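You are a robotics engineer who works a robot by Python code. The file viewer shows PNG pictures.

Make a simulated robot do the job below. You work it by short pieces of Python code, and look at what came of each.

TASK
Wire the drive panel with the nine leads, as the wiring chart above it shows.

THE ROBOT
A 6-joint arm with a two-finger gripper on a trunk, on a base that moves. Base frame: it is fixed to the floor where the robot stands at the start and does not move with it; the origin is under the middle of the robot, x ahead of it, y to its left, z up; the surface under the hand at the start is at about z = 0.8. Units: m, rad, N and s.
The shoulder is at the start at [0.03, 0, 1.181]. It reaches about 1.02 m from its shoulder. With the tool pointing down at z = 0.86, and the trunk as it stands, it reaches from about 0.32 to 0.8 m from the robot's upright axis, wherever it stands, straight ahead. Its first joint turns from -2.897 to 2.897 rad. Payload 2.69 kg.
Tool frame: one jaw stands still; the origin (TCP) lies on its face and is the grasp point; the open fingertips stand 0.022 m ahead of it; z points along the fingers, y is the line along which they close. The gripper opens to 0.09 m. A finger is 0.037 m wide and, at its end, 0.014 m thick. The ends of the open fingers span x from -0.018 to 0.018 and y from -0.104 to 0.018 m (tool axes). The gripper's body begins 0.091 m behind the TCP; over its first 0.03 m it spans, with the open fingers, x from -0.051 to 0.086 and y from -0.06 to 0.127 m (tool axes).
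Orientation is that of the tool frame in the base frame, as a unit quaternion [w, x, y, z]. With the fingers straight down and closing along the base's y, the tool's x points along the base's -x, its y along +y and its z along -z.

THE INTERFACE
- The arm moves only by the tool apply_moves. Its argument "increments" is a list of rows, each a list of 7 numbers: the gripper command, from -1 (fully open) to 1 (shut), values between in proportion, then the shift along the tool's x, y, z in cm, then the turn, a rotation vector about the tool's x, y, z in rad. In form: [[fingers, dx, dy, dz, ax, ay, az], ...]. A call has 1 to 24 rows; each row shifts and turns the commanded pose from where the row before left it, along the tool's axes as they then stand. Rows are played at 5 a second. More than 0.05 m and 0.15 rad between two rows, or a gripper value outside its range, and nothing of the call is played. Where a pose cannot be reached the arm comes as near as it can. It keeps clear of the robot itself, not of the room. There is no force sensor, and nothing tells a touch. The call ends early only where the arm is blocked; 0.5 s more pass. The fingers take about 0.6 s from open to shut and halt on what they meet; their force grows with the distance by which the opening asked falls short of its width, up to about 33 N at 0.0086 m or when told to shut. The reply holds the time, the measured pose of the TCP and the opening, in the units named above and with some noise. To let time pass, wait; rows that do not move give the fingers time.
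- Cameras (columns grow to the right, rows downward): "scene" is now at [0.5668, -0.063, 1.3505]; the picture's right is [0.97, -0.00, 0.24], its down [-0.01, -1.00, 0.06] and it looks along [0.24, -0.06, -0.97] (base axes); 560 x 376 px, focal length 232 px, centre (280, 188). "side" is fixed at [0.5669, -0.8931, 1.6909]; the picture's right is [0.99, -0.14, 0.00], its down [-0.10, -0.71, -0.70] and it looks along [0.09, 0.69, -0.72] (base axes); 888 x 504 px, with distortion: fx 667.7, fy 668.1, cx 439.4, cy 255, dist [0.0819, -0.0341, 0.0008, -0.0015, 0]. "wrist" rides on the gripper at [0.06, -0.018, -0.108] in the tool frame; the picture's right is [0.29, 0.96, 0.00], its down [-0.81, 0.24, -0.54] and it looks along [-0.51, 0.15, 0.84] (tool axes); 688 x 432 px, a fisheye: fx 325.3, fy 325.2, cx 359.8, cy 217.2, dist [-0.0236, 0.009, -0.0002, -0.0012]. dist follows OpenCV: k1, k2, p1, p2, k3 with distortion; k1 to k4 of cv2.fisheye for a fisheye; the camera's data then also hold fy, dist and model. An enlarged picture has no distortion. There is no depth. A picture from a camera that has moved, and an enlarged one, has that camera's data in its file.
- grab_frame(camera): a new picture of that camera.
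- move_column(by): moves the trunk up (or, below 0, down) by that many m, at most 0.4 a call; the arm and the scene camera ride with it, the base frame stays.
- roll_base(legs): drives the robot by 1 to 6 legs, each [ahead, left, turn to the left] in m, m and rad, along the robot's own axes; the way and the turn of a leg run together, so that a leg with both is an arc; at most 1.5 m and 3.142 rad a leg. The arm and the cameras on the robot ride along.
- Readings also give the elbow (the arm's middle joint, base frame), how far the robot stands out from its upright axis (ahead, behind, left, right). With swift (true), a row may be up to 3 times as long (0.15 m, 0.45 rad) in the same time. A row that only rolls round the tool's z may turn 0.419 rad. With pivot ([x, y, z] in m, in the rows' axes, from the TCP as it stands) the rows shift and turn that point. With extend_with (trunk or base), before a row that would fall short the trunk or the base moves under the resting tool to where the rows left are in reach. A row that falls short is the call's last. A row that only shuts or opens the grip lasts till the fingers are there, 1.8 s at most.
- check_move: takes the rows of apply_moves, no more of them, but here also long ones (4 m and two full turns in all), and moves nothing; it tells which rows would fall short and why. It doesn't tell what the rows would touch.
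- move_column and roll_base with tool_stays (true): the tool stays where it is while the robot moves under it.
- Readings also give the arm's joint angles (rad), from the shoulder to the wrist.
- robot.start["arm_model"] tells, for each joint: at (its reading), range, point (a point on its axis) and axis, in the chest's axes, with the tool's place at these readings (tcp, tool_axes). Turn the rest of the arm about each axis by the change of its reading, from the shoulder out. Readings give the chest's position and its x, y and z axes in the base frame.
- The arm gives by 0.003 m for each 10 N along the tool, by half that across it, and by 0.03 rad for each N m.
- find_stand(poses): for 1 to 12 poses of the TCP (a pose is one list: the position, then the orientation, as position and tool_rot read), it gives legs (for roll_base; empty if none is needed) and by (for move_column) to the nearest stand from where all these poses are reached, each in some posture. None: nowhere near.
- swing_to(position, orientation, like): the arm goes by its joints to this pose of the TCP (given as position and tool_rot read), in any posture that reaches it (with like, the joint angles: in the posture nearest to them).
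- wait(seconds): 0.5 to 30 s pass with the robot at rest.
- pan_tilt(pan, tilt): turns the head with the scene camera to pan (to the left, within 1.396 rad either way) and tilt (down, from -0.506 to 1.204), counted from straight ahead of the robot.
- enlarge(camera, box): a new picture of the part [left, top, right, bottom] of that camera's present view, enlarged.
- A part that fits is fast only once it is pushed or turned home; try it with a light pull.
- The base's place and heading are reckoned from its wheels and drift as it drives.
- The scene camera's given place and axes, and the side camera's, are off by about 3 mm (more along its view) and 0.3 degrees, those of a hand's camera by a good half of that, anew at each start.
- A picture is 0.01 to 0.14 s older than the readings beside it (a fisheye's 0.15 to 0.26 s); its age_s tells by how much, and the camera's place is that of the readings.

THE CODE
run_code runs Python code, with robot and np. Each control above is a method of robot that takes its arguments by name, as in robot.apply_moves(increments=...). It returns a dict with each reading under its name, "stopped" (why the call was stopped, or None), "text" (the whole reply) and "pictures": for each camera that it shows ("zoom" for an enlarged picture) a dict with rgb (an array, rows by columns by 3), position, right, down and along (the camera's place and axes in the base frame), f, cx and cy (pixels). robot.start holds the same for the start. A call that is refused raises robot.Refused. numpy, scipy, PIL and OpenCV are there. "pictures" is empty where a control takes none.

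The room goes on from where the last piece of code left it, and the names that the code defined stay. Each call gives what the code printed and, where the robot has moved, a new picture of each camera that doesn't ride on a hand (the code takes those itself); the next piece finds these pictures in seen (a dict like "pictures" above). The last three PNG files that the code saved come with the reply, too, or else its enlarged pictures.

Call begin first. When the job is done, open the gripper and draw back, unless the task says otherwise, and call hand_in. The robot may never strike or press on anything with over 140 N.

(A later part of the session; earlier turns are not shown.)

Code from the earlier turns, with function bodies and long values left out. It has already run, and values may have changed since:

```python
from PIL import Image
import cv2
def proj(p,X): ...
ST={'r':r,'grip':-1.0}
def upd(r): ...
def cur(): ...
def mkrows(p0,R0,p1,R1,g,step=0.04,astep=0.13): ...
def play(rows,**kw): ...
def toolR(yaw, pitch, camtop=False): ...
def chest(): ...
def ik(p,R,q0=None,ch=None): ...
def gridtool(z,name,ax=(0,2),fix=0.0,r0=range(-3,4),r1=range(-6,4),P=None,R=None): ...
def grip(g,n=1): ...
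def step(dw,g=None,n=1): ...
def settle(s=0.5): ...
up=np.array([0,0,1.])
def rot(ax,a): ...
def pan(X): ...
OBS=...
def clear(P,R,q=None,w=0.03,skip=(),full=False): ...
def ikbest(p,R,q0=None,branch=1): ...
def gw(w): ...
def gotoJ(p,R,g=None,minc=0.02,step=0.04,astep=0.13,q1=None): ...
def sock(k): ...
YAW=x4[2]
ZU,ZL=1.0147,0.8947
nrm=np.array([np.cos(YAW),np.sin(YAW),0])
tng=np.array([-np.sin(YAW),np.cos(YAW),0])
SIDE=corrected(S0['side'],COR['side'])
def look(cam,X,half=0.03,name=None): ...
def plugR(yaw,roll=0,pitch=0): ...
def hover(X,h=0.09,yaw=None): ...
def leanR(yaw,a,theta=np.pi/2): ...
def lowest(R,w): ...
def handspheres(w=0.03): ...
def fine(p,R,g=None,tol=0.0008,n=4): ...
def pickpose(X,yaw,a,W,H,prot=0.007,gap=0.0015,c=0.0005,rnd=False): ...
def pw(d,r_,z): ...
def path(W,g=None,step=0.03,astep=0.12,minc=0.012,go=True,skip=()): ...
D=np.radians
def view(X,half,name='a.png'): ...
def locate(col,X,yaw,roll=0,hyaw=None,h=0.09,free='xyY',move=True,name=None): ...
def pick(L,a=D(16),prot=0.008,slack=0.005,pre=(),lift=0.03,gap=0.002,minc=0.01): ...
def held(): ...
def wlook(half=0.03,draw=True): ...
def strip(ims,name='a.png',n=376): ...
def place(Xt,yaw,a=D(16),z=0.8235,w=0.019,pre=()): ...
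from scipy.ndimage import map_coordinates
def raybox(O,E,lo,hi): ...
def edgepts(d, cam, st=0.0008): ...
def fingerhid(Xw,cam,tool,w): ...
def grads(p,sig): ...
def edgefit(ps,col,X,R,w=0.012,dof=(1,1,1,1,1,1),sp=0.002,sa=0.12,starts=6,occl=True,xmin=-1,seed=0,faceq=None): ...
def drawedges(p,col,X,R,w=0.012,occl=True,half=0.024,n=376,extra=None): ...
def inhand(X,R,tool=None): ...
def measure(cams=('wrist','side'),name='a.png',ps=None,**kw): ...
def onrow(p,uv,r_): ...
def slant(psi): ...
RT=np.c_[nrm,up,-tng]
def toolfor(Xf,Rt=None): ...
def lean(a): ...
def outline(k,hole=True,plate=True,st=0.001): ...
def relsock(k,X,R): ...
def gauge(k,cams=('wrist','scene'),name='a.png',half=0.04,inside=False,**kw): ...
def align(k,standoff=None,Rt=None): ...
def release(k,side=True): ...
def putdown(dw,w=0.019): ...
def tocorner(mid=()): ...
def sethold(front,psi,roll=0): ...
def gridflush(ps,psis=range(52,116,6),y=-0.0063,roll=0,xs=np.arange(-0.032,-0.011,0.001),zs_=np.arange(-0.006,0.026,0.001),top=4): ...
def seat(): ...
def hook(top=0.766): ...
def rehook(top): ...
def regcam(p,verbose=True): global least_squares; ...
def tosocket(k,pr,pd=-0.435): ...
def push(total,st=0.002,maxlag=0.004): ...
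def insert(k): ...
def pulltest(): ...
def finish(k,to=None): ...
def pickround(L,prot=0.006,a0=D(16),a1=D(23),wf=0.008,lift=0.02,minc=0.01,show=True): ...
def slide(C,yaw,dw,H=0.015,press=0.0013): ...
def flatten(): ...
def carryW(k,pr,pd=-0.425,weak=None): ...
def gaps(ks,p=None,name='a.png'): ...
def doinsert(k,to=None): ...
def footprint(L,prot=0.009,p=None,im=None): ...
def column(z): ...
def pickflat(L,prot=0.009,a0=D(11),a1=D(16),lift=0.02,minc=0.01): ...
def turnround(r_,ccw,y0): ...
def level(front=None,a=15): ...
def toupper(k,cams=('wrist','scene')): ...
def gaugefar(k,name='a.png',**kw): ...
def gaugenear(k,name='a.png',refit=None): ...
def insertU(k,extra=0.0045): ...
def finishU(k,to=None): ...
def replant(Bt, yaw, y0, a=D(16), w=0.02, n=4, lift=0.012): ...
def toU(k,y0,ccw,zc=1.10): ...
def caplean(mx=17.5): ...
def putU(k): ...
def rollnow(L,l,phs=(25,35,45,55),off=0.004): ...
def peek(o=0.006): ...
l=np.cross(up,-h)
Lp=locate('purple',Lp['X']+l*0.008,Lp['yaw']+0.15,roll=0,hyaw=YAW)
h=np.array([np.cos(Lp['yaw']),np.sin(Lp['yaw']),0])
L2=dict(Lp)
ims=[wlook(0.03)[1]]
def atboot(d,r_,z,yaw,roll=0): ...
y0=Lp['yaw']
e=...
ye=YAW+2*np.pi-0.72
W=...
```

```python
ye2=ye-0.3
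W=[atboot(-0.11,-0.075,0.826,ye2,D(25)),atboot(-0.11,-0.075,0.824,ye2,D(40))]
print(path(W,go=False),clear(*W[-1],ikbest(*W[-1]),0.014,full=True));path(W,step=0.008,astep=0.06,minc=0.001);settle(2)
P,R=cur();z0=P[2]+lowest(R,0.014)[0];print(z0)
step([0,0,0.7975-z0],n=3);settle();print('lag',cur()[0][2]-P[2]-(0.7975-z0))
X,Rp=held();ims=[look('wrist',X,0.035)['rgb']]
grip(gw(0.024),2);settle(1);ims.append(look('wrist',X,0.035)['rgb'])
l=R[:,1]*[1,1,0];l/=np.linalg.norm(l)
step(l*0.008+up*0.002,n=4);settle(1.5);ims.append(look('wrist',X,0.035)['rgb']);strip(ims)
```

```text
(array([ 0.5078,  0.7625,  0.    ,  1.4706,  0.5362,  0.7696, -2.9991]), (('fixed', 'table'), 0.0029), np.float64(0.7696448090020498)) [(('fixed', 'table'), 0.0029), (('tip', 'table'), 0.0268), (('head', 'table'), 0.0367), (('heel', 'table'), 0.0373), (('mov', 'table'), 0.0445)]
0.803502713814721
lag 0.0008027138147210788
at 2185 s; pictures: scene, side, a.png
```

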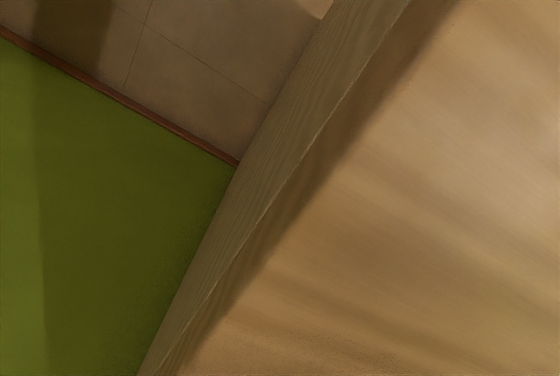

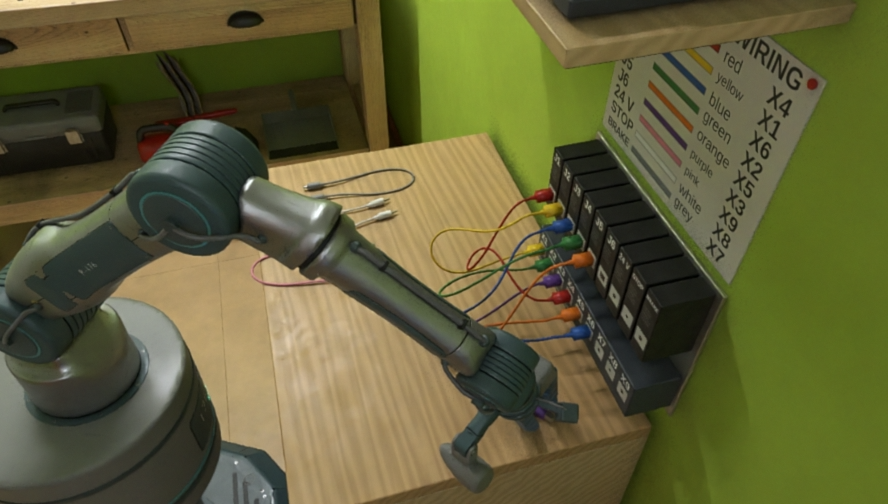

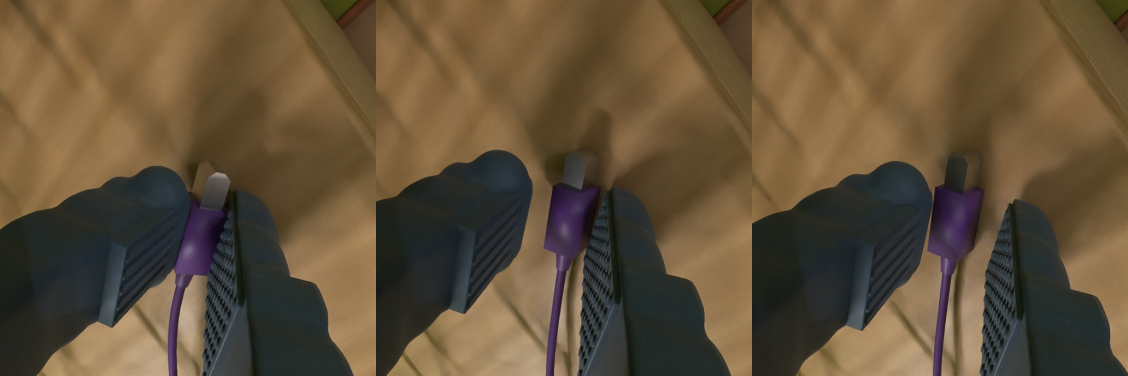

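```python
Xp=X.copy();step(-R[:,2]*0.012);step([0,0,0.04],n=3)
path([(pw(-0.27,-0.10,0.93),toolR(YAW+np.pi-0.9,np.pi/2))]);
# hand from the right, square to the side camera's view
v=pw(-0.27,-0.05,1.0)-SIDE['position'];v/=np.linalg.norm(v)
Rm=toolR(YAW,np.pi/2);gotoJ(pw(-0.27,-0.05,0.95),Rm);settle();P,R=cur()
print(OBS)
z=look('side',P+R@[-0.02,0,-0.11],0.06);gridtool(z,'a.png',ax=(0,2),fix=-0.02,r0=range(-7,3),r1=range(-18,-6))
```

```text
{'table': ([np.float64(-0.46737899572442615), -0.175, 0.0], [0.075, np.float64(0.6104079868463607), 0.8]), 'wall': ([0.075, -2, 0], [1, 2, 3]), 'low': ([0, -0.165, 0.869], [0.08, 0.163, 0.936]), 'mods': ([0, -0.163, 0.989], [0.08, 0.163, 1.099]), 'plate': ([0.066, -0.176, 0.85], [0.08, 0.176, 1.115]), 'shelf': ([-0.18, -0.17, 1.41], [0.08, 1.2, 1.7]), 'brk': ([-0.1, 0.13, 1.385], [0.08, 0.18, 1.45])}
at 2193 s; pictures: scene, side, a.png
```

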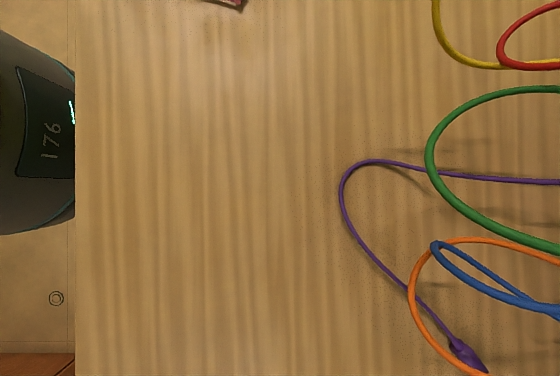

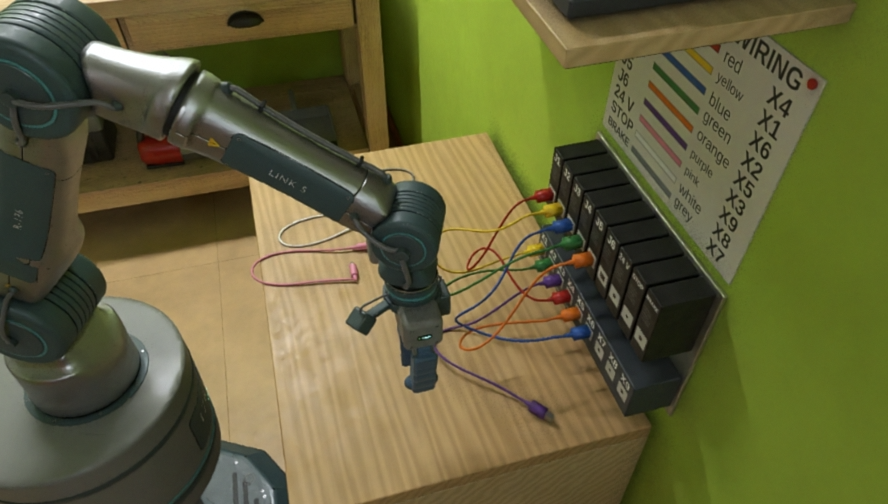

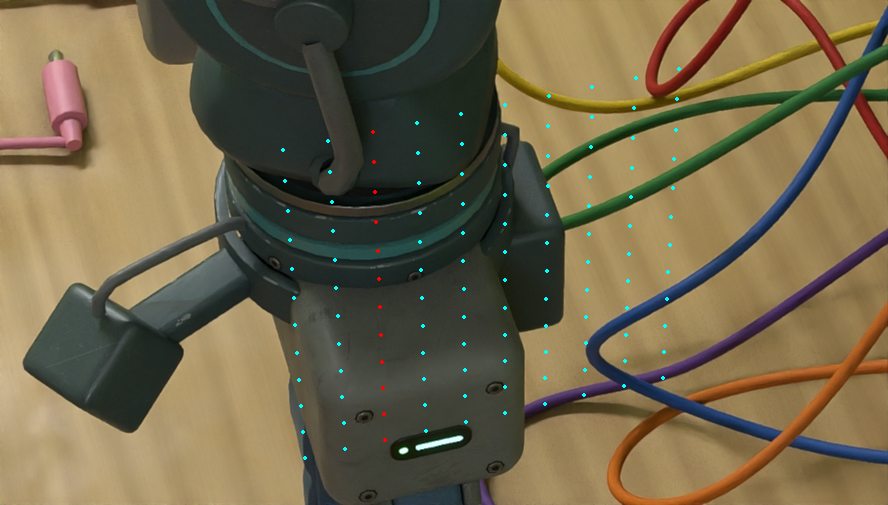

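```python
Lp=locate('purple',Xp,ye2,roll=0,hyaw=YAW-np.pi/2,h=0.10)
Image.fromarray(footprint(Lp)).save('a.png')
P,R=pickpose(Lp['X'],Lp['yaw'],D(16),0.013,0.015,0.009);q=ikbest(P,R);print(q,clear(P,R,q,0.02,full=True))
S,N=handspheres(0.02);print(np.round(pan(P+S[[n=='head' for n in N],:3]@R.T),3))
# right edge
hover(pw(-0.28,-0.157,0.8),0.06,YAW-np.pi/2)
p=look('scene',pw(-0.28,-0.157,0.8),0.04);im=p['rgb'].copy()
for r_ in np.arange(-0.165,-0.149,0.005):
    cv2.polylines(im,[proj(p,[pw(-0.30,r_,0.8),pw(-0.29,r_,0.8)]).astype(np.int32)],False,(0,255,255),1)
Image.fromarray(im).save('b.png');pe=p
for d_ in(-0.31,-0.28,-0.25):
    rs=np.arange(-0.175,-0.14,0.0002);uv=proj(p,[pw(d_,r,0.8) for r in rs]);g=cv2.GaussianBlur(p['rgb'].astype(np.float32).mean(2),(0,0),1);v=map_coordinates(g,[uv[:,1]-.5,uv[:,0]-.5],order=1);print(d_,rs[np.argmax(np.abs(np.gradient(v)))],np.round(v[70:110:2]))
```

```text
purple {'x': 0.7968, 'y': -0.3912, 'z': 0.8075, 'Y': 5.4998, 'r': 0.0, 'p': 0.0, 'rms': 0.0693} [-0.0852 -0.1053  0.8075]
[0.4284 0.815  0.     1.3626 0.3275 0.8566 0.2865] [(('tip', 'table'), 0.0003), (('fixed', 'table'), 0.0005), (('heel', 'table'), 0.0017), (('head', 'low'), 0.006), (('head', 'mods'), 0.0115), (('mov', 'table'), 0.0119)]
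[[-0.045 -0.041  1.012]
 [-0.08  -0.068  1.004]
 [-0.037 -0.035  0.978]
 [-0.032 -0.031  0.954]
 [-0.026 -0.027  0.93 ]]
-0.31 -0.15919999999999954 [101.  98.  84.  82.  92. 106. 116. 120. 122. 123. 123. 124. 124. 123. 124. 124. 124. 124. 124. 124.]
-0.28 -0.15919999999999954 [ 65.  66.  70.  73.  82.  94. 103. 107. 109. 109. 109. 110. 109. 109. 109. 110. 110. 110. 110. 110.]
-0.25 -0.15919999999999954 [ 61.  62.  68.  75.  83.  92. 100. 106. 110. 113. 113. 114. 114. 114. 115. 114. 114. 114. 114. 114.]
at 2200 s; pictures: scene, side, a.png, b.png
```

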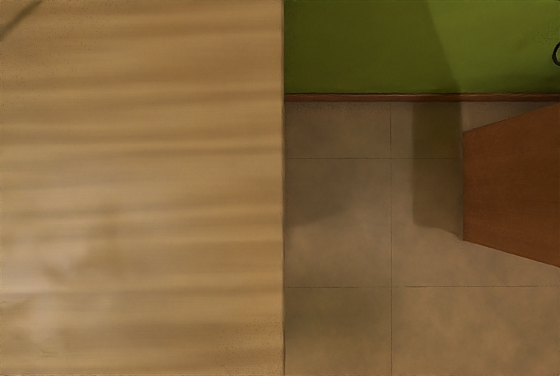

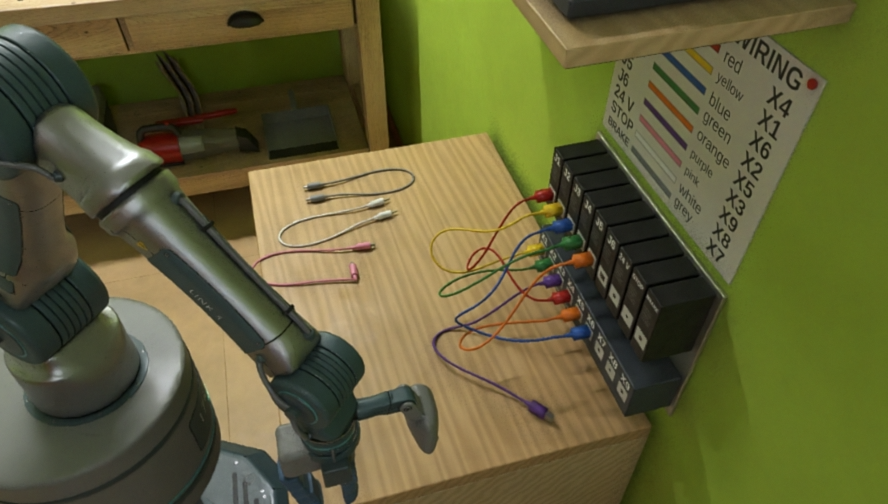

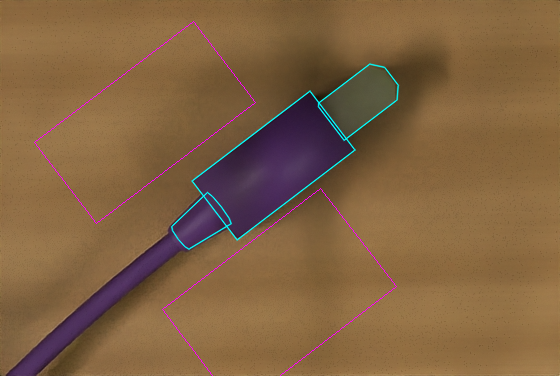

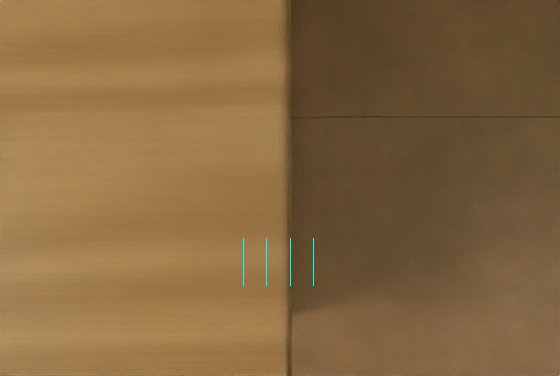

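```python
crr=-0.1603
h=np.array([np.cos(Lp['yaw']),np.sin(Lp['yaw']),0]);L2=dict(Lp);L2['X']=Lp['X']-h*0.026;L2['yaw']=Lp['yaw']-np.pi
P,R=pickpose(L2['X'],L2['yaw'],D(16),0.013,0.015,-0.003);q=ikbest(P,R);print(q,clear(P,R,q,0.02,full=True))
S,N=handspheres(0.02);print(np.round(pan(P+S[[n in('body','wcam','dark') for n in N],:3]@R.T),3).max(0))
pre=[(pw(-0.25,-0.12,0.90),toolR(L2['yaw'],np.pi/2)),(pw(-0.16,-0.115,0.89),leanR(L2['yaw'],D(5)))]
print(path(pre,go=False) if 0 else '')
gotoJ(*pre[0]);path(pre[1:]+[(P+[0,0,0.035]-R[:,2]*0.0,leanR(L2['yaw'],D(10)))],gw(0.019),minc=0.005);settle()
print(fine(P-R[:,2]*0.018,R,n=3));step(R[:,2]*0.018,n=2);settle();e=cur()[0]-P;print(e)
grip(gw(0.012),1);r=grip(1,2);ST['hold']=dict(col='purple',X=R.T@(Lp['X']-P),R=R.T@plugR(Lp['yaw'],0));step([0,0,0.012],n=2);settle();print(ST['r']['opening'])
strip([wlook(0.03)[1]])
```

```text
[ 0.295   1.0349  0.      0.9235 -0.2322  1.3549 -2.4497] [(('wrist', 'mods'), -0.0206), (('wcam', 'low'), -0.0076), (('tip', 'table'), 0.0003), (('fixed', 'table'), 0.0005), (('heel', 'table'), 0.0017), (('ring', 'mods'), 0.0028)]
[-0.002 -0.018  0.971]

Traceback (most recent call last):
  File "code175", line 7, in <module>
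    gotoJ(*pre[0]);path(pre[1:]+[(P+[0,0,0.035]-R[:,2]*0.0,leanR(L2['yaw'],D(10)))],gw(0.019),minc=0.005);settle()
                   ~~~~^^^^^^^^^^^^^^^^^^^^^^^^^^^^^^^^^^^^^^^^^^^^^^^^^^^^^^^^^^^^^^^^^^^^^^^^^^^^^^^^^^
  File "code39", line 15, in path
    if worst[1]<min(minc,c0-0.002): raise Exception(f'clearance {worst}')
                                    ^^^^^^^^^^^^^^^^^^^^^^^^^^^^^^^^^^^^^
Exception: clearance (('wrist', 'mods'), -0.0012)
at 2206 s; pictures: scene, side
```

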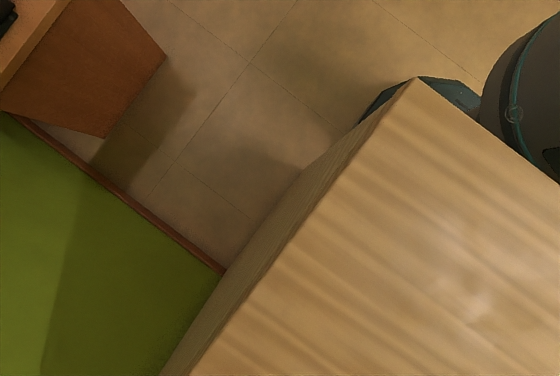

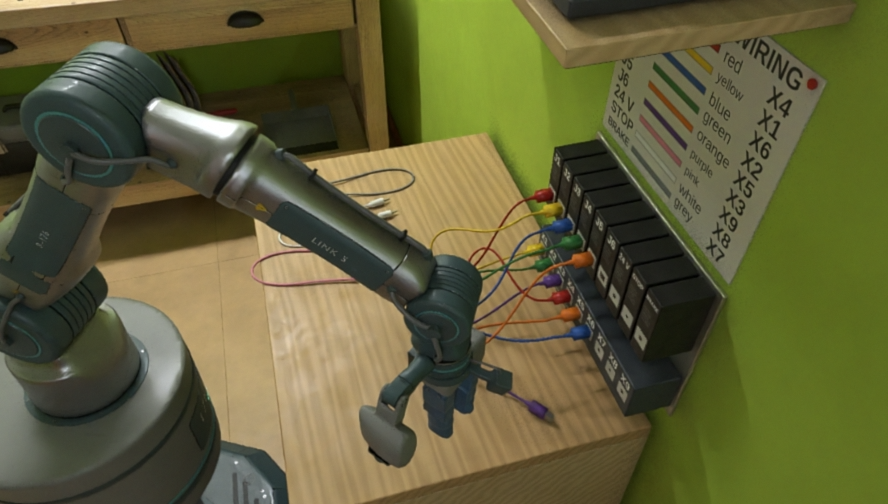

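```python
R=leanR(YAW+np.pi/2,D(-12));E=pw(-0.056,-0.106,0.8035);P=E-R[:,2]*0.022
grip(gw(0.002),2)
q=ikbest(P,R);print(q,clear(P,R,q,0.002,full=True))
S,N=handspheres(0.002);print(np.round(pan(P+S[[n in('dark',) for n in N],:3]@R.T),3).max(0),np.round(pan(P+S[[n in('dark',) for n in N],:3]@R.T),3).min(0))
W=[(pw(-0.2,-0.15,0.875),R),(pw(-0.075,-0.15,0.865),R),(P+[0,0,0.025],R)]
print(path(W,go=False));path(W,step=0.015,minc=0.008);settle();print(fine(P+[0,0,0.012],R,n=2));step([0,0,-0.012],n=3);settle();print(cur()[0]-P)
ims=[view(pw(-0.09,-0.105,0.81),0.05,None)['rgb']]
step(-nrm*0.045,n=9);settle();ims.append(view(pw(-0.12,-0.105,0.81),0.05,None)['rgb']);strip(ims)
```

```text
[ 0.3869  0.8808  0.      1.2077  0.1044  0.8614 -2.0237] [(('fixed', 'table'), -0.0002), (('mov', 'low'), 0.0148), (('tip', 'table'), 0.0189), (('body', 'low'), 0.0208), (('heel', 'table'), 0.0243), (('body', 'mods'), 0.0342)]
[-0.06  -0.055  0.976] [-0.111 -0.076  0.91 ]
(array([ 0.3869,  0.853 ,  0.    ,  1.1905,  0.1006,  0.9062, -2.0177]), (('mov', 'low'), 0.0146), np.float64(0.7589989226579997))
[-0.     -0.001   0.0006]
[-0.0002 -0.0002 -0.    ]
at 2218 s; pictures: scene, side, a.png
```

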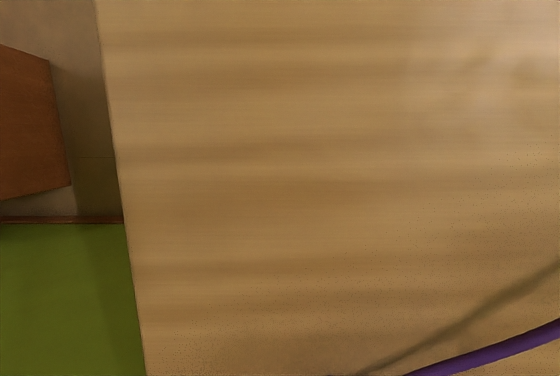

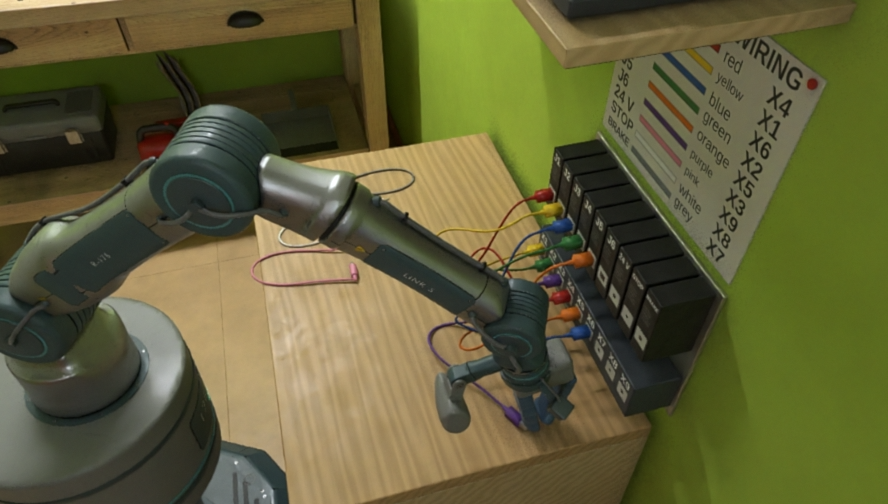

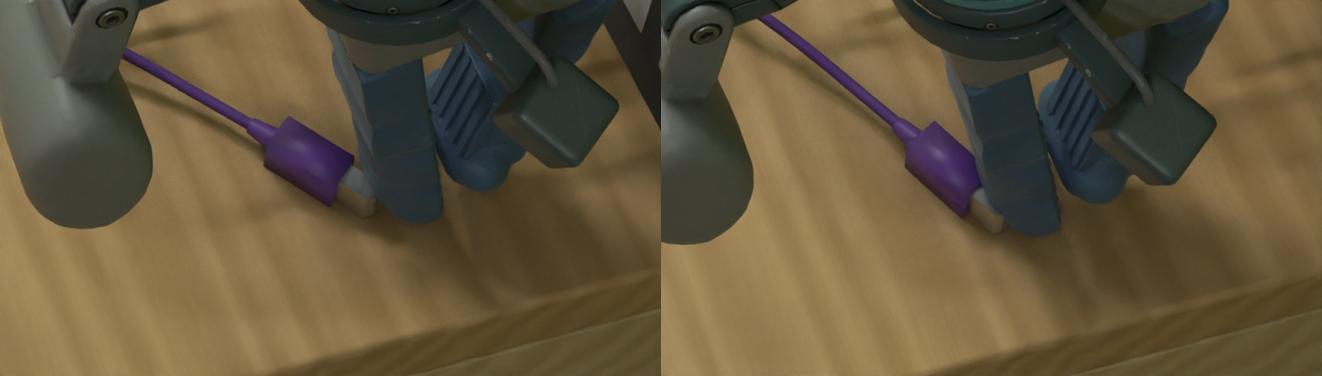

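```python
step(-nrm*0.06,n=12);settle();step(nrm*0.005);step([0,0,0.05]-tng*0.03,n=3);grip(0.5,2)
Lp=locate('purple',pw(-0.18,-0.115,0.8),YAW-1.4,roll=0,hyaw=YAW-np.pi/2,h=0.09)
Image.fromarray(footprint(Lp)).save('a.png')
P,R=pickpose(Lp['X'],Lp['yaw'],D(16),0.013,0.015,0.009);q=ikbest(P,R);print(q,clear(P,R,q,0.02,full=True))
S,N=handspheres(0.02);print(np.round(pan(P+S[[n=='head' for n in N],:3]@R.T),3))
```

```text
purple {'x': 0.6978, 'y': -0.4028, 'z': 0.8075, 'Y': -1.404, 'r': 0.0, 'p': 0.0, 'rms': 0.0869} [-0.1849 -0.1031  0.8075]
[0.4325 0.5984 0.     1.7815 0.2488 0.524  0.9045] [(('tip', 'table'), 0.0003), (('fixed', 'table'), 0.0005), (('heel', 'table'), 0.0017), (('mov', 'table'), 0.0119)]
[[-0.114 -0.074  1.012]
 [-0.159 -0.075  1.004]
 [-0.105 -0.074  0.978]
 [-0.098 -0.074  0.954]
 [-0.091 -0.074  0.93 ]]
at 2231 s; pictures: scene, side, a.png
```

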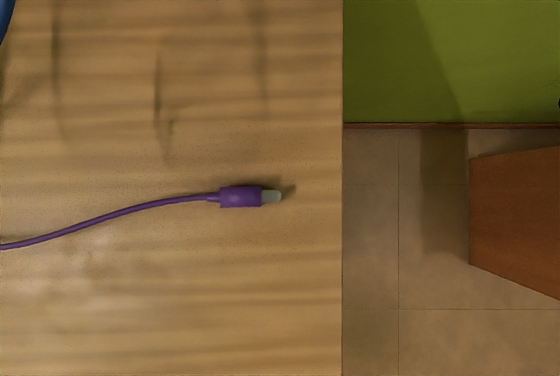

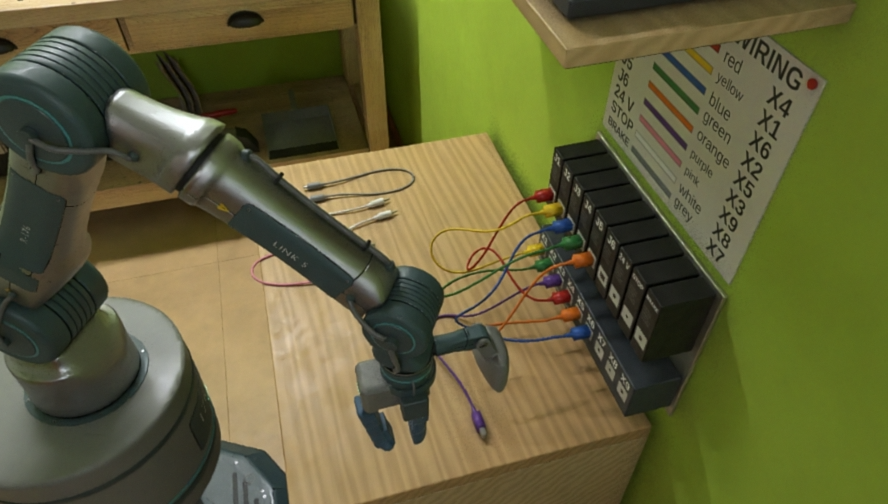

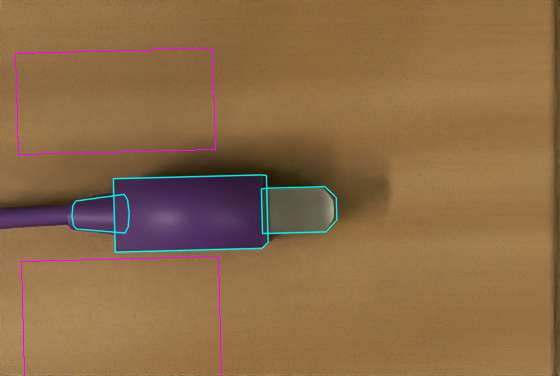

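```python
pick(Lp,a=D(16),prot=0.009,lift=0.02)
ims=[wlook(0.025)[1]]
Rs=toolR(YAW-np.pi,D(74));Ps=pw(-0.262,crr-0.0018,0.826)
W=[(pw(-0.225,-0.12,0.85),leanR(YAW-0.75*np.pi,D(8),D(82))),(Ps+[0,0,0.025],Rs)]
print(path(W,go=False));path(W,step=0.008,astep=0.08,minc=0.005);settle(1)
print(fine(Ps+[0,0,0.004],Rs,n=4,tol=0.0005))
upd(robot.pan_tilt(pan=-0.45,tilt=0.55))
ims+=measure(('wrist','side'),name=None,starts=8);strip(ims)
```

```text
pick err [-0.0025  0.0017  0.0007] dz 0 opening 0.0125 0.0125 (('body', 'table'), 0.0924)
(array([ 0.5215,  0.7253,  0.    ,  1.4447, -0.1485,  1.2176,  2.6833]), (('fixed', 'table'), 0.0199), np.float64(0.5612260884956509))
[-0.0006 -0.0004 -0.0012]
in hand {'front': array([-26.9,  -8.1,  10.8]), 'psi': np.float64(89.0), 'skew': np.float64(0.7), 'roll': np.float64(14.6)} score 0.601 t 2.4
at 2252 s; pictures: scene, side, a.png
```

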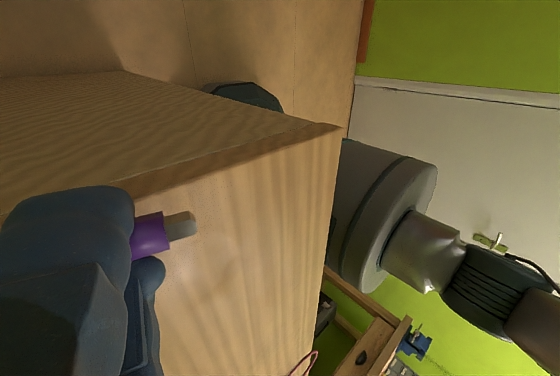

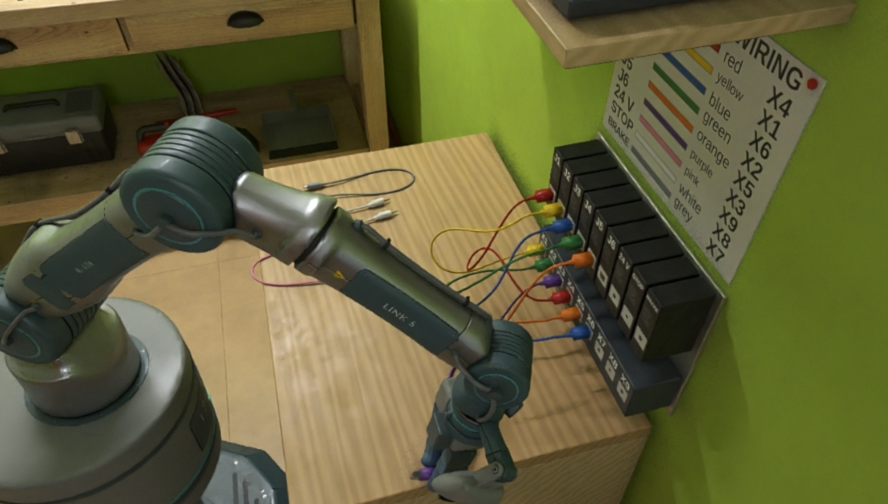

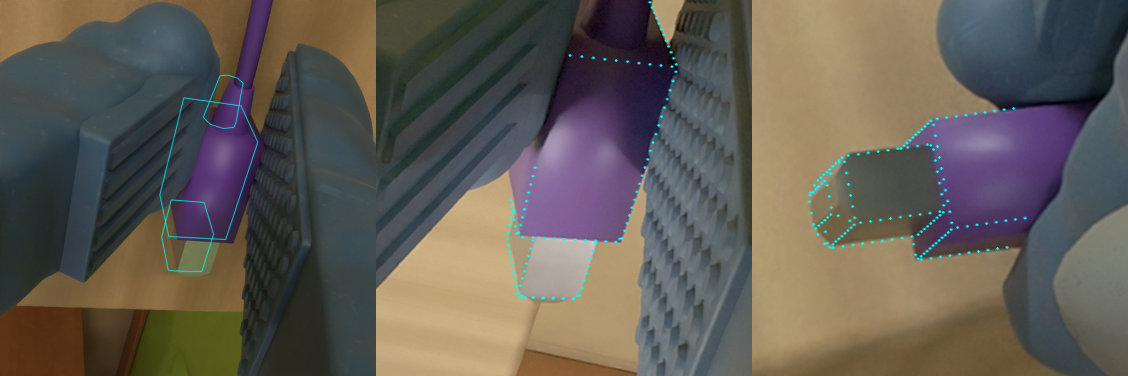

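```python
P,R=cur();step([0,0,0.8205-P[2]],n=3);settle();print(np.round(pan(cur()[0])[0]-[0,crr,0.8],4))
r=grip(gw(0.0113),2);log=[]
for i in range(7):
    r0=step([0,0,-0.0015]);r=settle();z=cur()[0][2];log.append(round((z-0.8)*1000,1))
    if r0['stopped'] or z<0.8148 or (len(log)>2 and log[-1]<16.5 and log[-2]-log[-1]<0.3): break
print(log,r['opening'],np.round(pan(cur()[0])[0]-[0,crr,0.8],4))
grip(1,1);step([0,0,0.03],n=3);settle();print(ST['r']['opening'])
sethold([-0.027,-0.0063,0.012],D(76))
ims=gridflush([look(c,held()[0],0.03) for c in('wrist','scene')],psis=range(66,96,6),top=2);strip(ims)
```

```text
[-0.2619 -0.0013  0.0209]
[np.float64(20.0), np.float64(19.7), np.float64(17.5), np.float64(17.2), np.float64(17.1), np.float64(17.0), np.float64(16.6)] 0.0123 [-0.2617 -0.0013  0.0166]
0.0115
in hand {'front': array([-27.7,  -6.1,  12.8]), 'psi': np.float64(86.1), 'skew': np.float64(-1.4), 'roll': np.float64(0.7)} score 0.608
at 2263 s; pictures: scene, side, a.png
```

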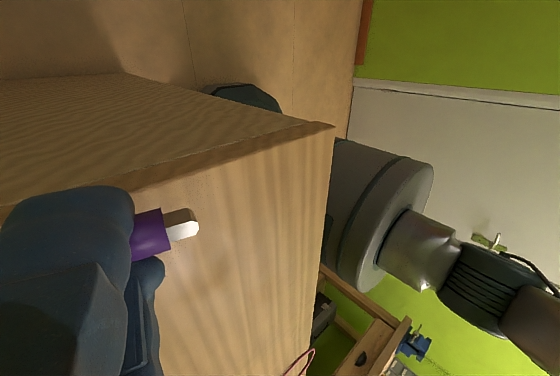

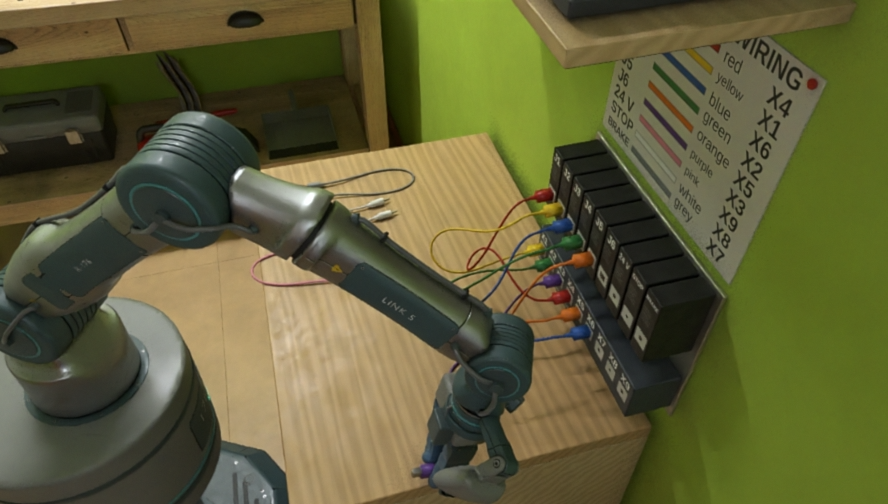

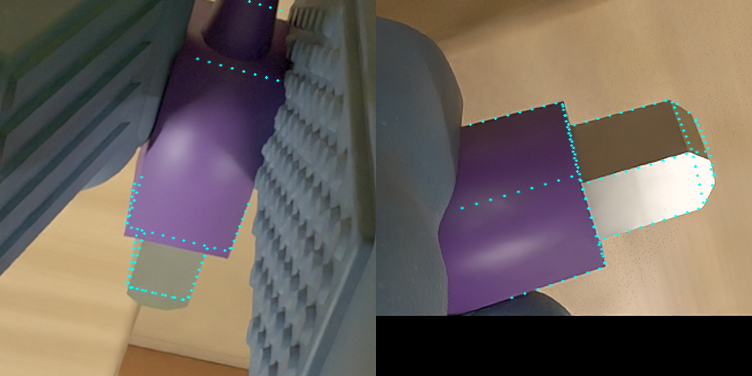

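```python
ims=measure(('wrist','scene','side'),starts=16,sp=0.002,sa=0.1)
def chk(k):
    P,R=toolfor(sock(k));q=ikbest(P,R);print(q,clear(P,R,q,0.013,full=True))
chk('J6')
```

```text
in hand {'front': array([-27.8,  -5.8,  12.5]), 'psi': np.float64(85.2), 'skew': np.float64(-1.7), 'roll': np.float64(0.6)} score 0.474 t 7.8
None [(('dark', 'mods'), -0.0143), (('head', 'mods'), -0.0121), (('body', 'mods'), 0.0061), (('fixed', 'mods'), 0.0091), (('tip', 'mods'), 0.0094), (('ring', 'mods'), 0.01)]
at 2263 s; pictures: a.png
```

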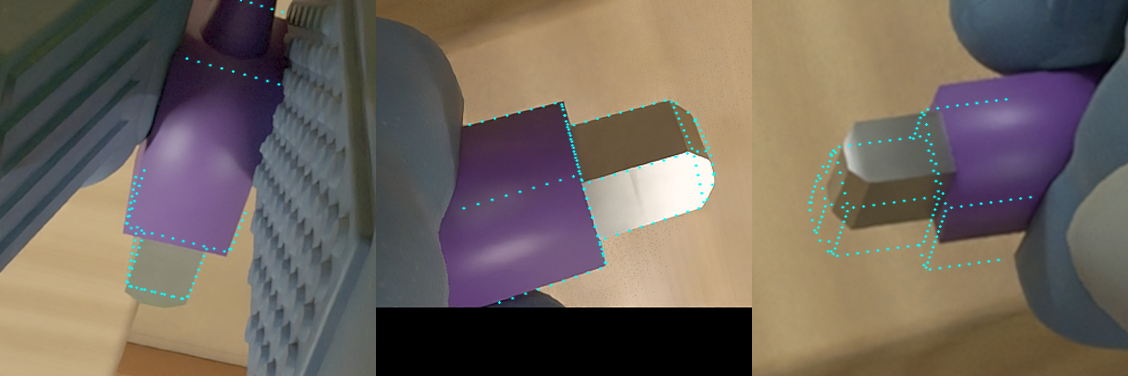

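```python
Rv2=toolR(YAW-np.pi,D(88));Ps=pw(-0.262,crr-0.0018,0.828)
path([(Ps,Rv2)],step=0.008,minc=-0.01);settle();print(fine(Ps,Rv2,n=4,tol=0.0005));step([0,0,0.8205-cur()[0][2]],n=3);settle();print(np.round(pan(cur()[0])[0]-[0,crr,0.8],4))
r=grip(gw(0.0113),2);log=[]
for i in range(9):
    r0=step([0,0,-0.0016]);r=settle();z=cur()[0][2];log.append(float(round((z-0.8)*1000,1)))
    if r0['stopped'] or z<0.8132 or (len(log)>2 and log[-1]<15 and log[-2]-log[-1]<0.3): break
print(log,r['opening'])
grip(1,1);step([0,0,0.035],n=3);settle();print(ST['r']['opening'])
sethold([-0.027,-0.0063,0.007],D(88))
ims=gridflush([look(c,held()[0],0.03) for c in('wrist','scene')],psis=range(78,98,6),top=2);strip(ims)
H0=dict(ST['hold']);sethold([-0.026,-0.006,0.0135],D(70));P,R=toolfor(sock('J6'));ch=chest()
for zc in(1.0,1.1,1.2,1.3):
    ch2=(np.array([ch[0][0],ch[0][1],zc]),)+tuple(ch[1:])
    for q0 in([0.6,1.0,0,1.0,1.5,1.3,-1.0],[0.6,1.0,0,1.0,1.2,1.3,0.0]):
        q,e=ik(P,R,np.array(q0),ch2);print(zc,np.round(q,2),round(e,4))
print(clear(P,R,None,0.013,full=True));ST['hold']=H0
```

```text
[0.0005 0.     0.0015]
[-0.2623 -0.0029  0.0207]
[20.1, 19.0, 18.8, 18.7, 17.8, 15.1, 14.6, 14.5] 0.0124
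0.0116
in hand {'front': array([-11.7,  -8.1,  12.9]), 'psi': np.float64(69.4), 'skew': np.float64(0.9), 'roll': np.float64(-7.1)} score 0.45
1.0 [ 0.58  1.19  0.    0.73  1.49  1.79 -0.36] 0.0
1.0 [ 0.58  1.19  0.    0.73  1.49  1.79 -0.36] 0.0
1.1 [ 0.58  1.34  0.    0.69  1.46  1.78 -0.48] 0.0
1.1 [ 0.58  1.34  0.    0.69  1.46  1.78 -0.48] 0.0
1.2 [ 0.58  1.58  0.    0.46  1.46  1.78 -0.48] 0.0
1.2 [ 0.58  1.58  0.    0.46  1.46  1.78 -0.48] 0.0
1.3 [ 0.58  1.83  0.    0.2   1.47  1.75 -0.47] 0.0178
1.3 [ 0.58  1.83  0.    0.2   1.47  1.75 -0.47] 0.0178
[(('fixed', 'mods'), 0.0046), (('tip', 'mods'), 0.0094), (('dark', 'mods'), 0.0122), (('heel', 'mods'), 0.0125), (('head', 'mods'), 0.0135), (('mov', 'mods'), 0.0158)]
at 2281 s; pictures: scene, side, a.png
```

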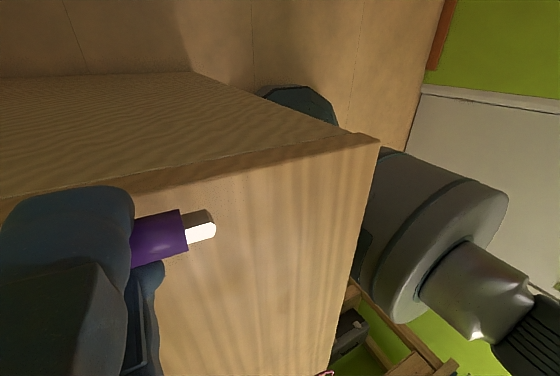

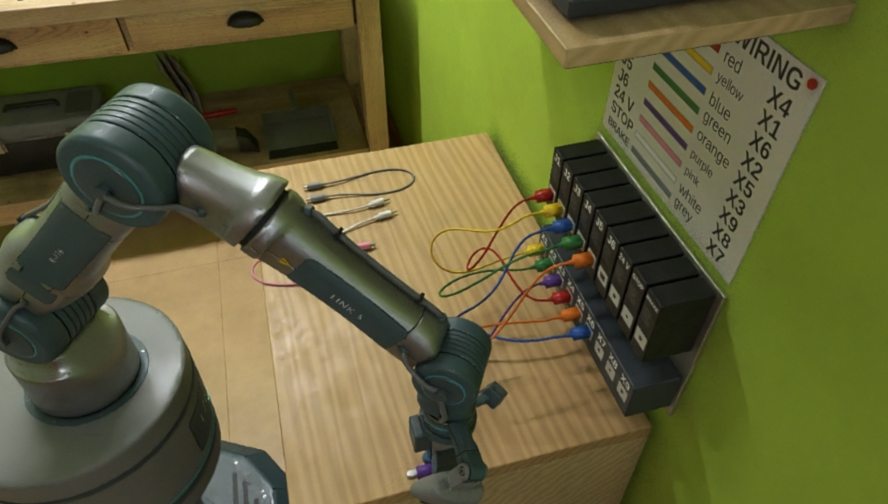

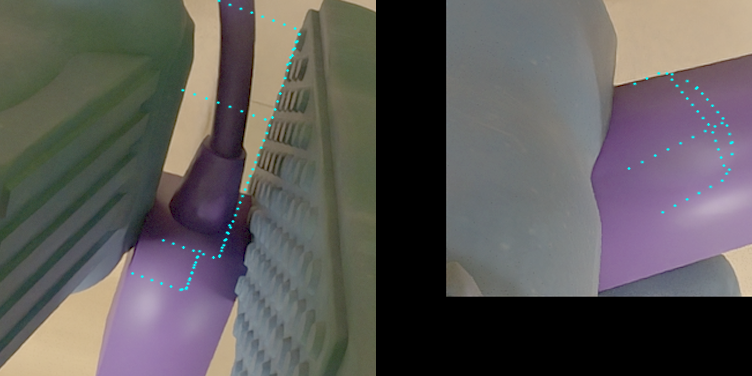

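```python
sethold([-0.034,-0.0063,0.008],D(88));ps=[look(c,held()[0],0.03) for c in('wrist','scene')]
ims=gridflush(ps,psis=range(72,104,6),top=3,xs=np.arange(-0.042,-0.026,0.001));strip(ims)
```

```text
in hand {'front': array([-34.6,  -6.9,   8.9]), 'psi': np.float64(88.4), 'skew': np.float64(-1.5), 'roll': np.float64(0.1)} score 0.624
at 2281 s; pictures: a.png
```

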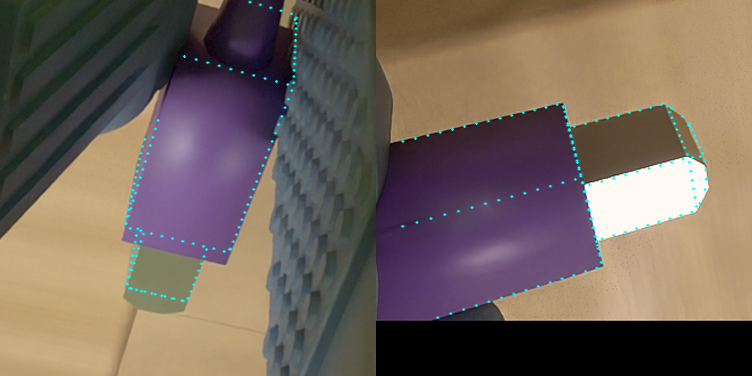

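```python
sethold([-0.0355,-0.0062,0.009],D(88.5));HA=dict(ST['hold'])
Rdn=np.c_[-up,nrm,np.cross(-up,nrm)];Tt=pw(-0.26,-0.138,0.8)
Pn,Rn=toolfor(Tt+up*(0.0134+0.012),Rdn);print(np.round(Rn,2))
W=[(pw(-0.26,-0.14,0.88),toolR(YAW-np.pi/2,np.pi/2)),(pw(-0.26,-0.145,0.885),toolR(YAW-np.pi/2,D(135))),(Pn+up*0.01,Rn),(Pn,Rn)]
OBS['table'][0][1]=crr
print(path(W,go=False));path(W,step=0.012,astep=0.09,minc=0.005);settle(1);print(fine(Pn,Rn,n=3))
ims=measure(('wrist','scene'),name=None,starts=6,sp=0.0015,sa=0.04);ims.append(view(Tt+up*0.03,0.04,None)['rgb']);strip(ims)
```

```text
[[-0.    0.99 -0.14]
 [ 0.03  0.14  0.99]
 [ 1.    0.   -0.03]]
Traceback (most recent call last):
  File "code183", line 6, in <module>
    print(path(W,go=False));path(W,step=0.012,astep=0.09,minc=0.005);settle(1);print(fine(Pn,Rn,n=3))
          ~~~~^^^^^^^^^^^^
  File "code39", line 10, in path
    if e>0.001 or np.abs(q2-q).max()>0.7: raise Exception(f'path fails near {pan(Pi)} q {q2} e {e:.4f}')
                                          ^^^^^^^^^^^^^^^^^^^^^^^^^^^^^^^^^^^^^^^^^^^^^^^^^^^^^^^^^^^^^^
Exception: path fails near [[-0.2556 -0.1458  0.8751]] q [0.8261 1.1279 0.     1.0609 0.8231 2.0071 0.6619] e 0.0089
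at 2281 s; pictures: none, as the robot has not moved
```

```python
for ang in(30,40,50):
    Rdn=rot(up,-D(ang))@np.c_[-up,nrm,np.cross(-up,nrm)];Pn,Rn=toolfor(Tt+up*(0.0134+0.012),Rdn);yy=YAW-np.pi/2-D(ang)
    W=[(pw(-0.26,-0.14,0.88),toolR(yy,np.pi/2)),(pw(-0.26,-0.145,0.885),toolR(yy,D(135))),(Pn+up*0.01,Rn),(Pn,Rn)]
    try:
        res_=path(W,go=False);print(ang,res_,clear(Pn-up*0.014,Rn,res_[0],0.013,full=True))
        if abs(res_[0][5])<1.9: break
    except Exception as e: print(ang,e)
path(W,step=0.012,astep=0.09,minc=0.005);settle(1);print(fine(Pn,Rn,n=3))
ims=measure(('wrist','scene'),name=None,starts=6,sp=0.0015,sa=0.04);ims.append(view(Tt+up*0.03,0.04,None)['rgb']);strip(ims)
```

```text
30 (array([0.9449, 1.056 , 0.    , 1.4552, 1.2035, 1.7949, 0.5822]), (('fixed', 'table'), 0.0249), np.float64(0.9169975204931391)) [(('tip', 'table'), 0.0285), (('fixed', 'table'), 0.0286), (('mov', 'table'), 0.0295), (('heel', 'table'), 0.0319), (('body', 'table'), 0.0421)]
[-0.0005 -0.0002 -0.0001]
in hand {'front': array([-35.5,  -6.7,   7.7]), 'psi': np.float64(88.9), 'skew': np.float64(-2.1), 'roll': np.float64(0.2)} score 0.595 t 2.1
at 2290 s; pictures: scene, side, a.png
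```

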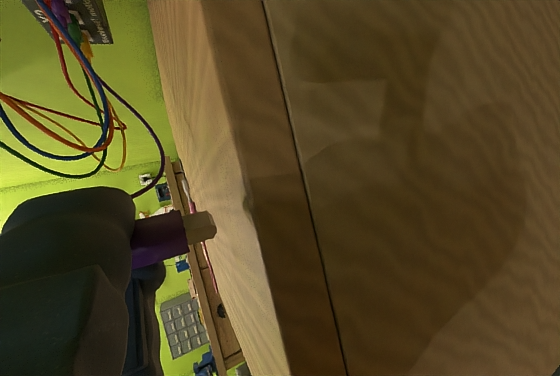

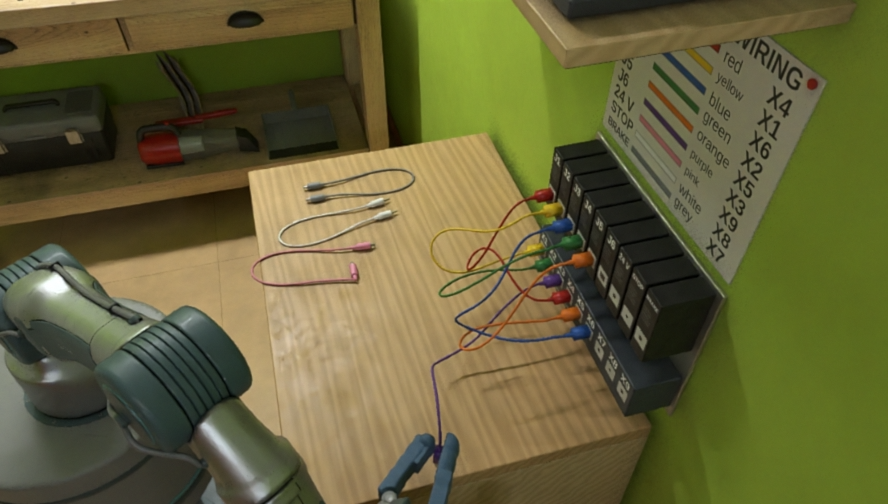

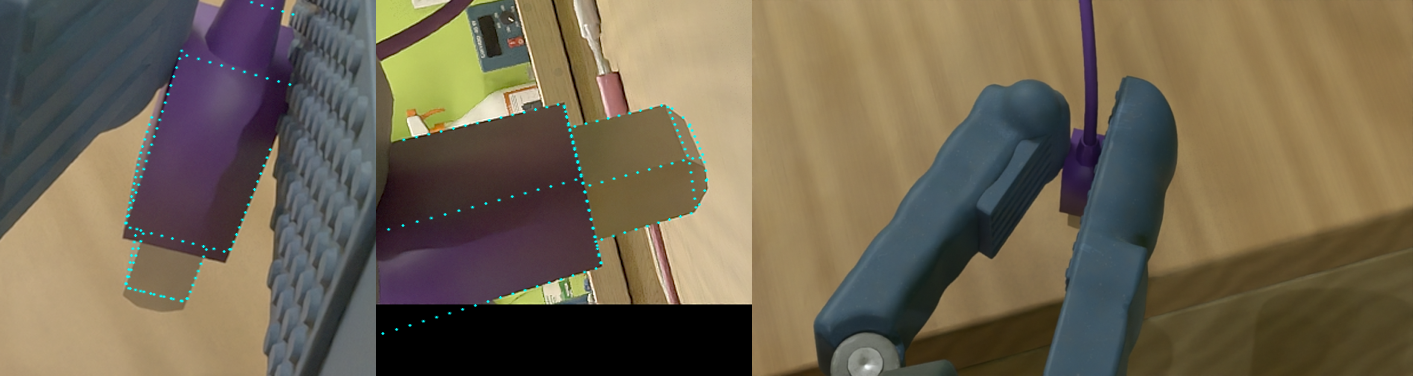

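```python
sethold([-0.0365,-0.0062,0.007],D(89));Xd=Tt+up*(0.0134-0.0012)
PA,RA=toolfor(Xd,Rdn);path([(PA,RA)],step=0.004,minc=0.005);settle();print('touch lag',cur()[0]-PA)
r=grip(gw(0.0110),2);log=[]
Pp,Rp=PA,RA
for f in np.linspace(0.2,1,5):
    psi=D(89-20*f);x=-0.0365+0.0105*f;sethold([x,-0.0062,0.0068+(-0.008-x)/np.tan(psi)],psi);PB,RB=toolfor(Xd-up*0.001,Rdn)
    r0=play(mkrows(Pp,Rp,PB,RB,ST['grip'],0.002,0.04));settle();Pp,Rp=PB,RB;log.append(np.round((cur()[0]-PB)*1000,1).tolist())
    if r0['stopped']: break
print(log,ST['r']['opening']);grip(1,1);step([0,0,0.02],n=3);settle();print(ST['r']['opening'])
ps=[look(c,held()[0],0.03) for c in('wrist','scene')]
ims=gridflush(ps,psis=range(60,96,6),top=3,xs=np.arange(-0.038,-0.018,0.001));strip(ims)
```

```text
touch lag [-0.0012 -0.0012 -0.0004]
[[0.3, -1.0, 2.8], [-0.6, -0.9, 1.6], [-0.7, -0.2, 0.8], [0.1, 0.0, 2.0], [0.5, 0.7, 2.3]] 0.0124
0.0114
in hand {'front': array([-28.3,  -4.5,  14.4]), 'psi': np.float64(69.2), 'skew': np.float64(-0.4), 'roll': np.float64(0.1)} score 0.622
at 2301 s; pictures: scene, side, a.png
```

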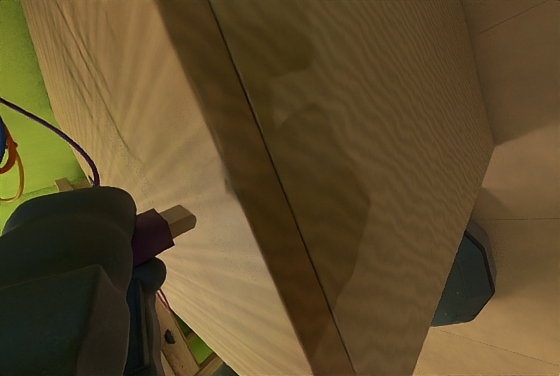

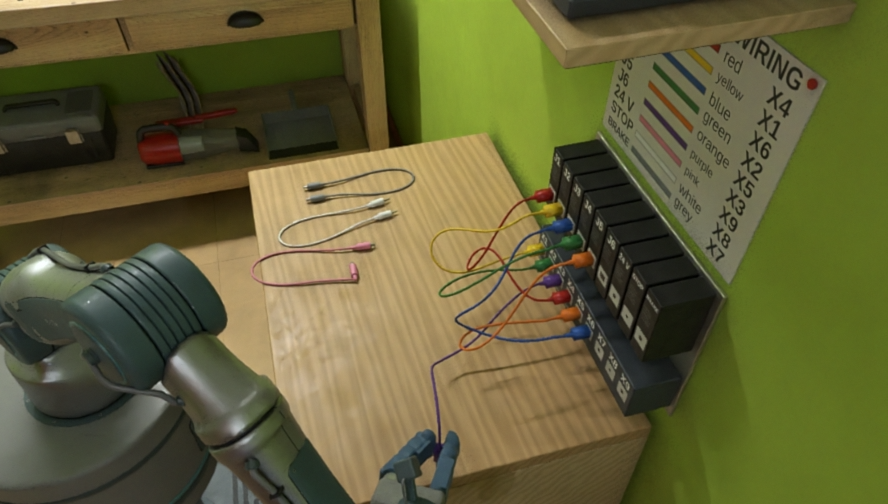

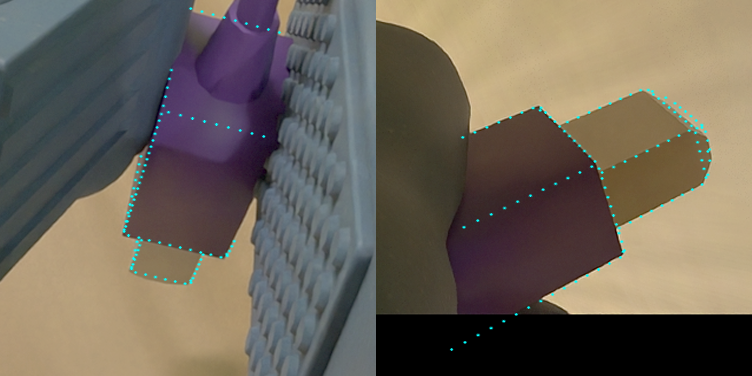

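```python
k='J6';flatten();step([0,0,0.07],n=5);column(1.06)
r_=pan(sock(k))[0,1]
W=[toolfor(pw(-0.20,-0.12,0.97),rot(up,-0.3)@rot(tng,0.7)@RT),toolfor(pw(-0.11,-0.085,ZU+0.005),RT),toolfor(sock(k)-nrm*0.04-tng*0.008,RT)]
print(path(W,go=False));path(W,step=0.013,astep=0.09);settle(1)
P,R=toolfor(sock(k)-nrm*0.022);print(path([(P,R)],go=False));path([(P,R)],step=0.008);settle();fine(P,R,n=3)
ims=gauge(k,starts=6,sp=0.0012,sa=0.05);chk(k)
```

```text
(array([ 0.6198,  1.1417,  0.    ,  1.0003,  1.4248,  1.7902, -0.588 ]), (('fixed', 'mods'), 0.047), np.float64(1.5245644602285626))
(array([ 0.5984,  1.1744,  0.    ,  0.9271,  1.4459,  1.778 , -0.5452]), (('fixed', 'mods'), 0.029), np.float64(1.7780466371627026))
reg wrist 209 [-0.6 -0.5 -0.4  1.8  0.6  3.8] med 0.09
reg scene 251 [-0.7  0.5  0.4  1.4 -1.4 -1.2] med 0.05
hand {'front': array([-27.5,  -6.8,  14.4]), 'psi': np.float64(70.3), 'skew': np.float64(-0.7), 'roll': np.float64(1.0)} score 0.633
J6 {'tip': [-9.1, 0.1, -2.2], 'front': [-22.5, 0.4, -2.0], 'yaw': -1.1, 'pitch': -0.7, 'roll': 1.2}
[ 0.581   1.272   0.      0.7311  1.4851  1.7981 -0.4463] [(('fixed', 'mods'), 0.0064), (('tip', 'mods'), 0.011), (('dark', 'mods'), 0.0133), (('heel', 'mods'), 0.0138), (('head', 'mods'), 0.0156), (('mov', 'mods'), 0.0171)]
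at 2317 s; pictures: scene, side, a.png
```

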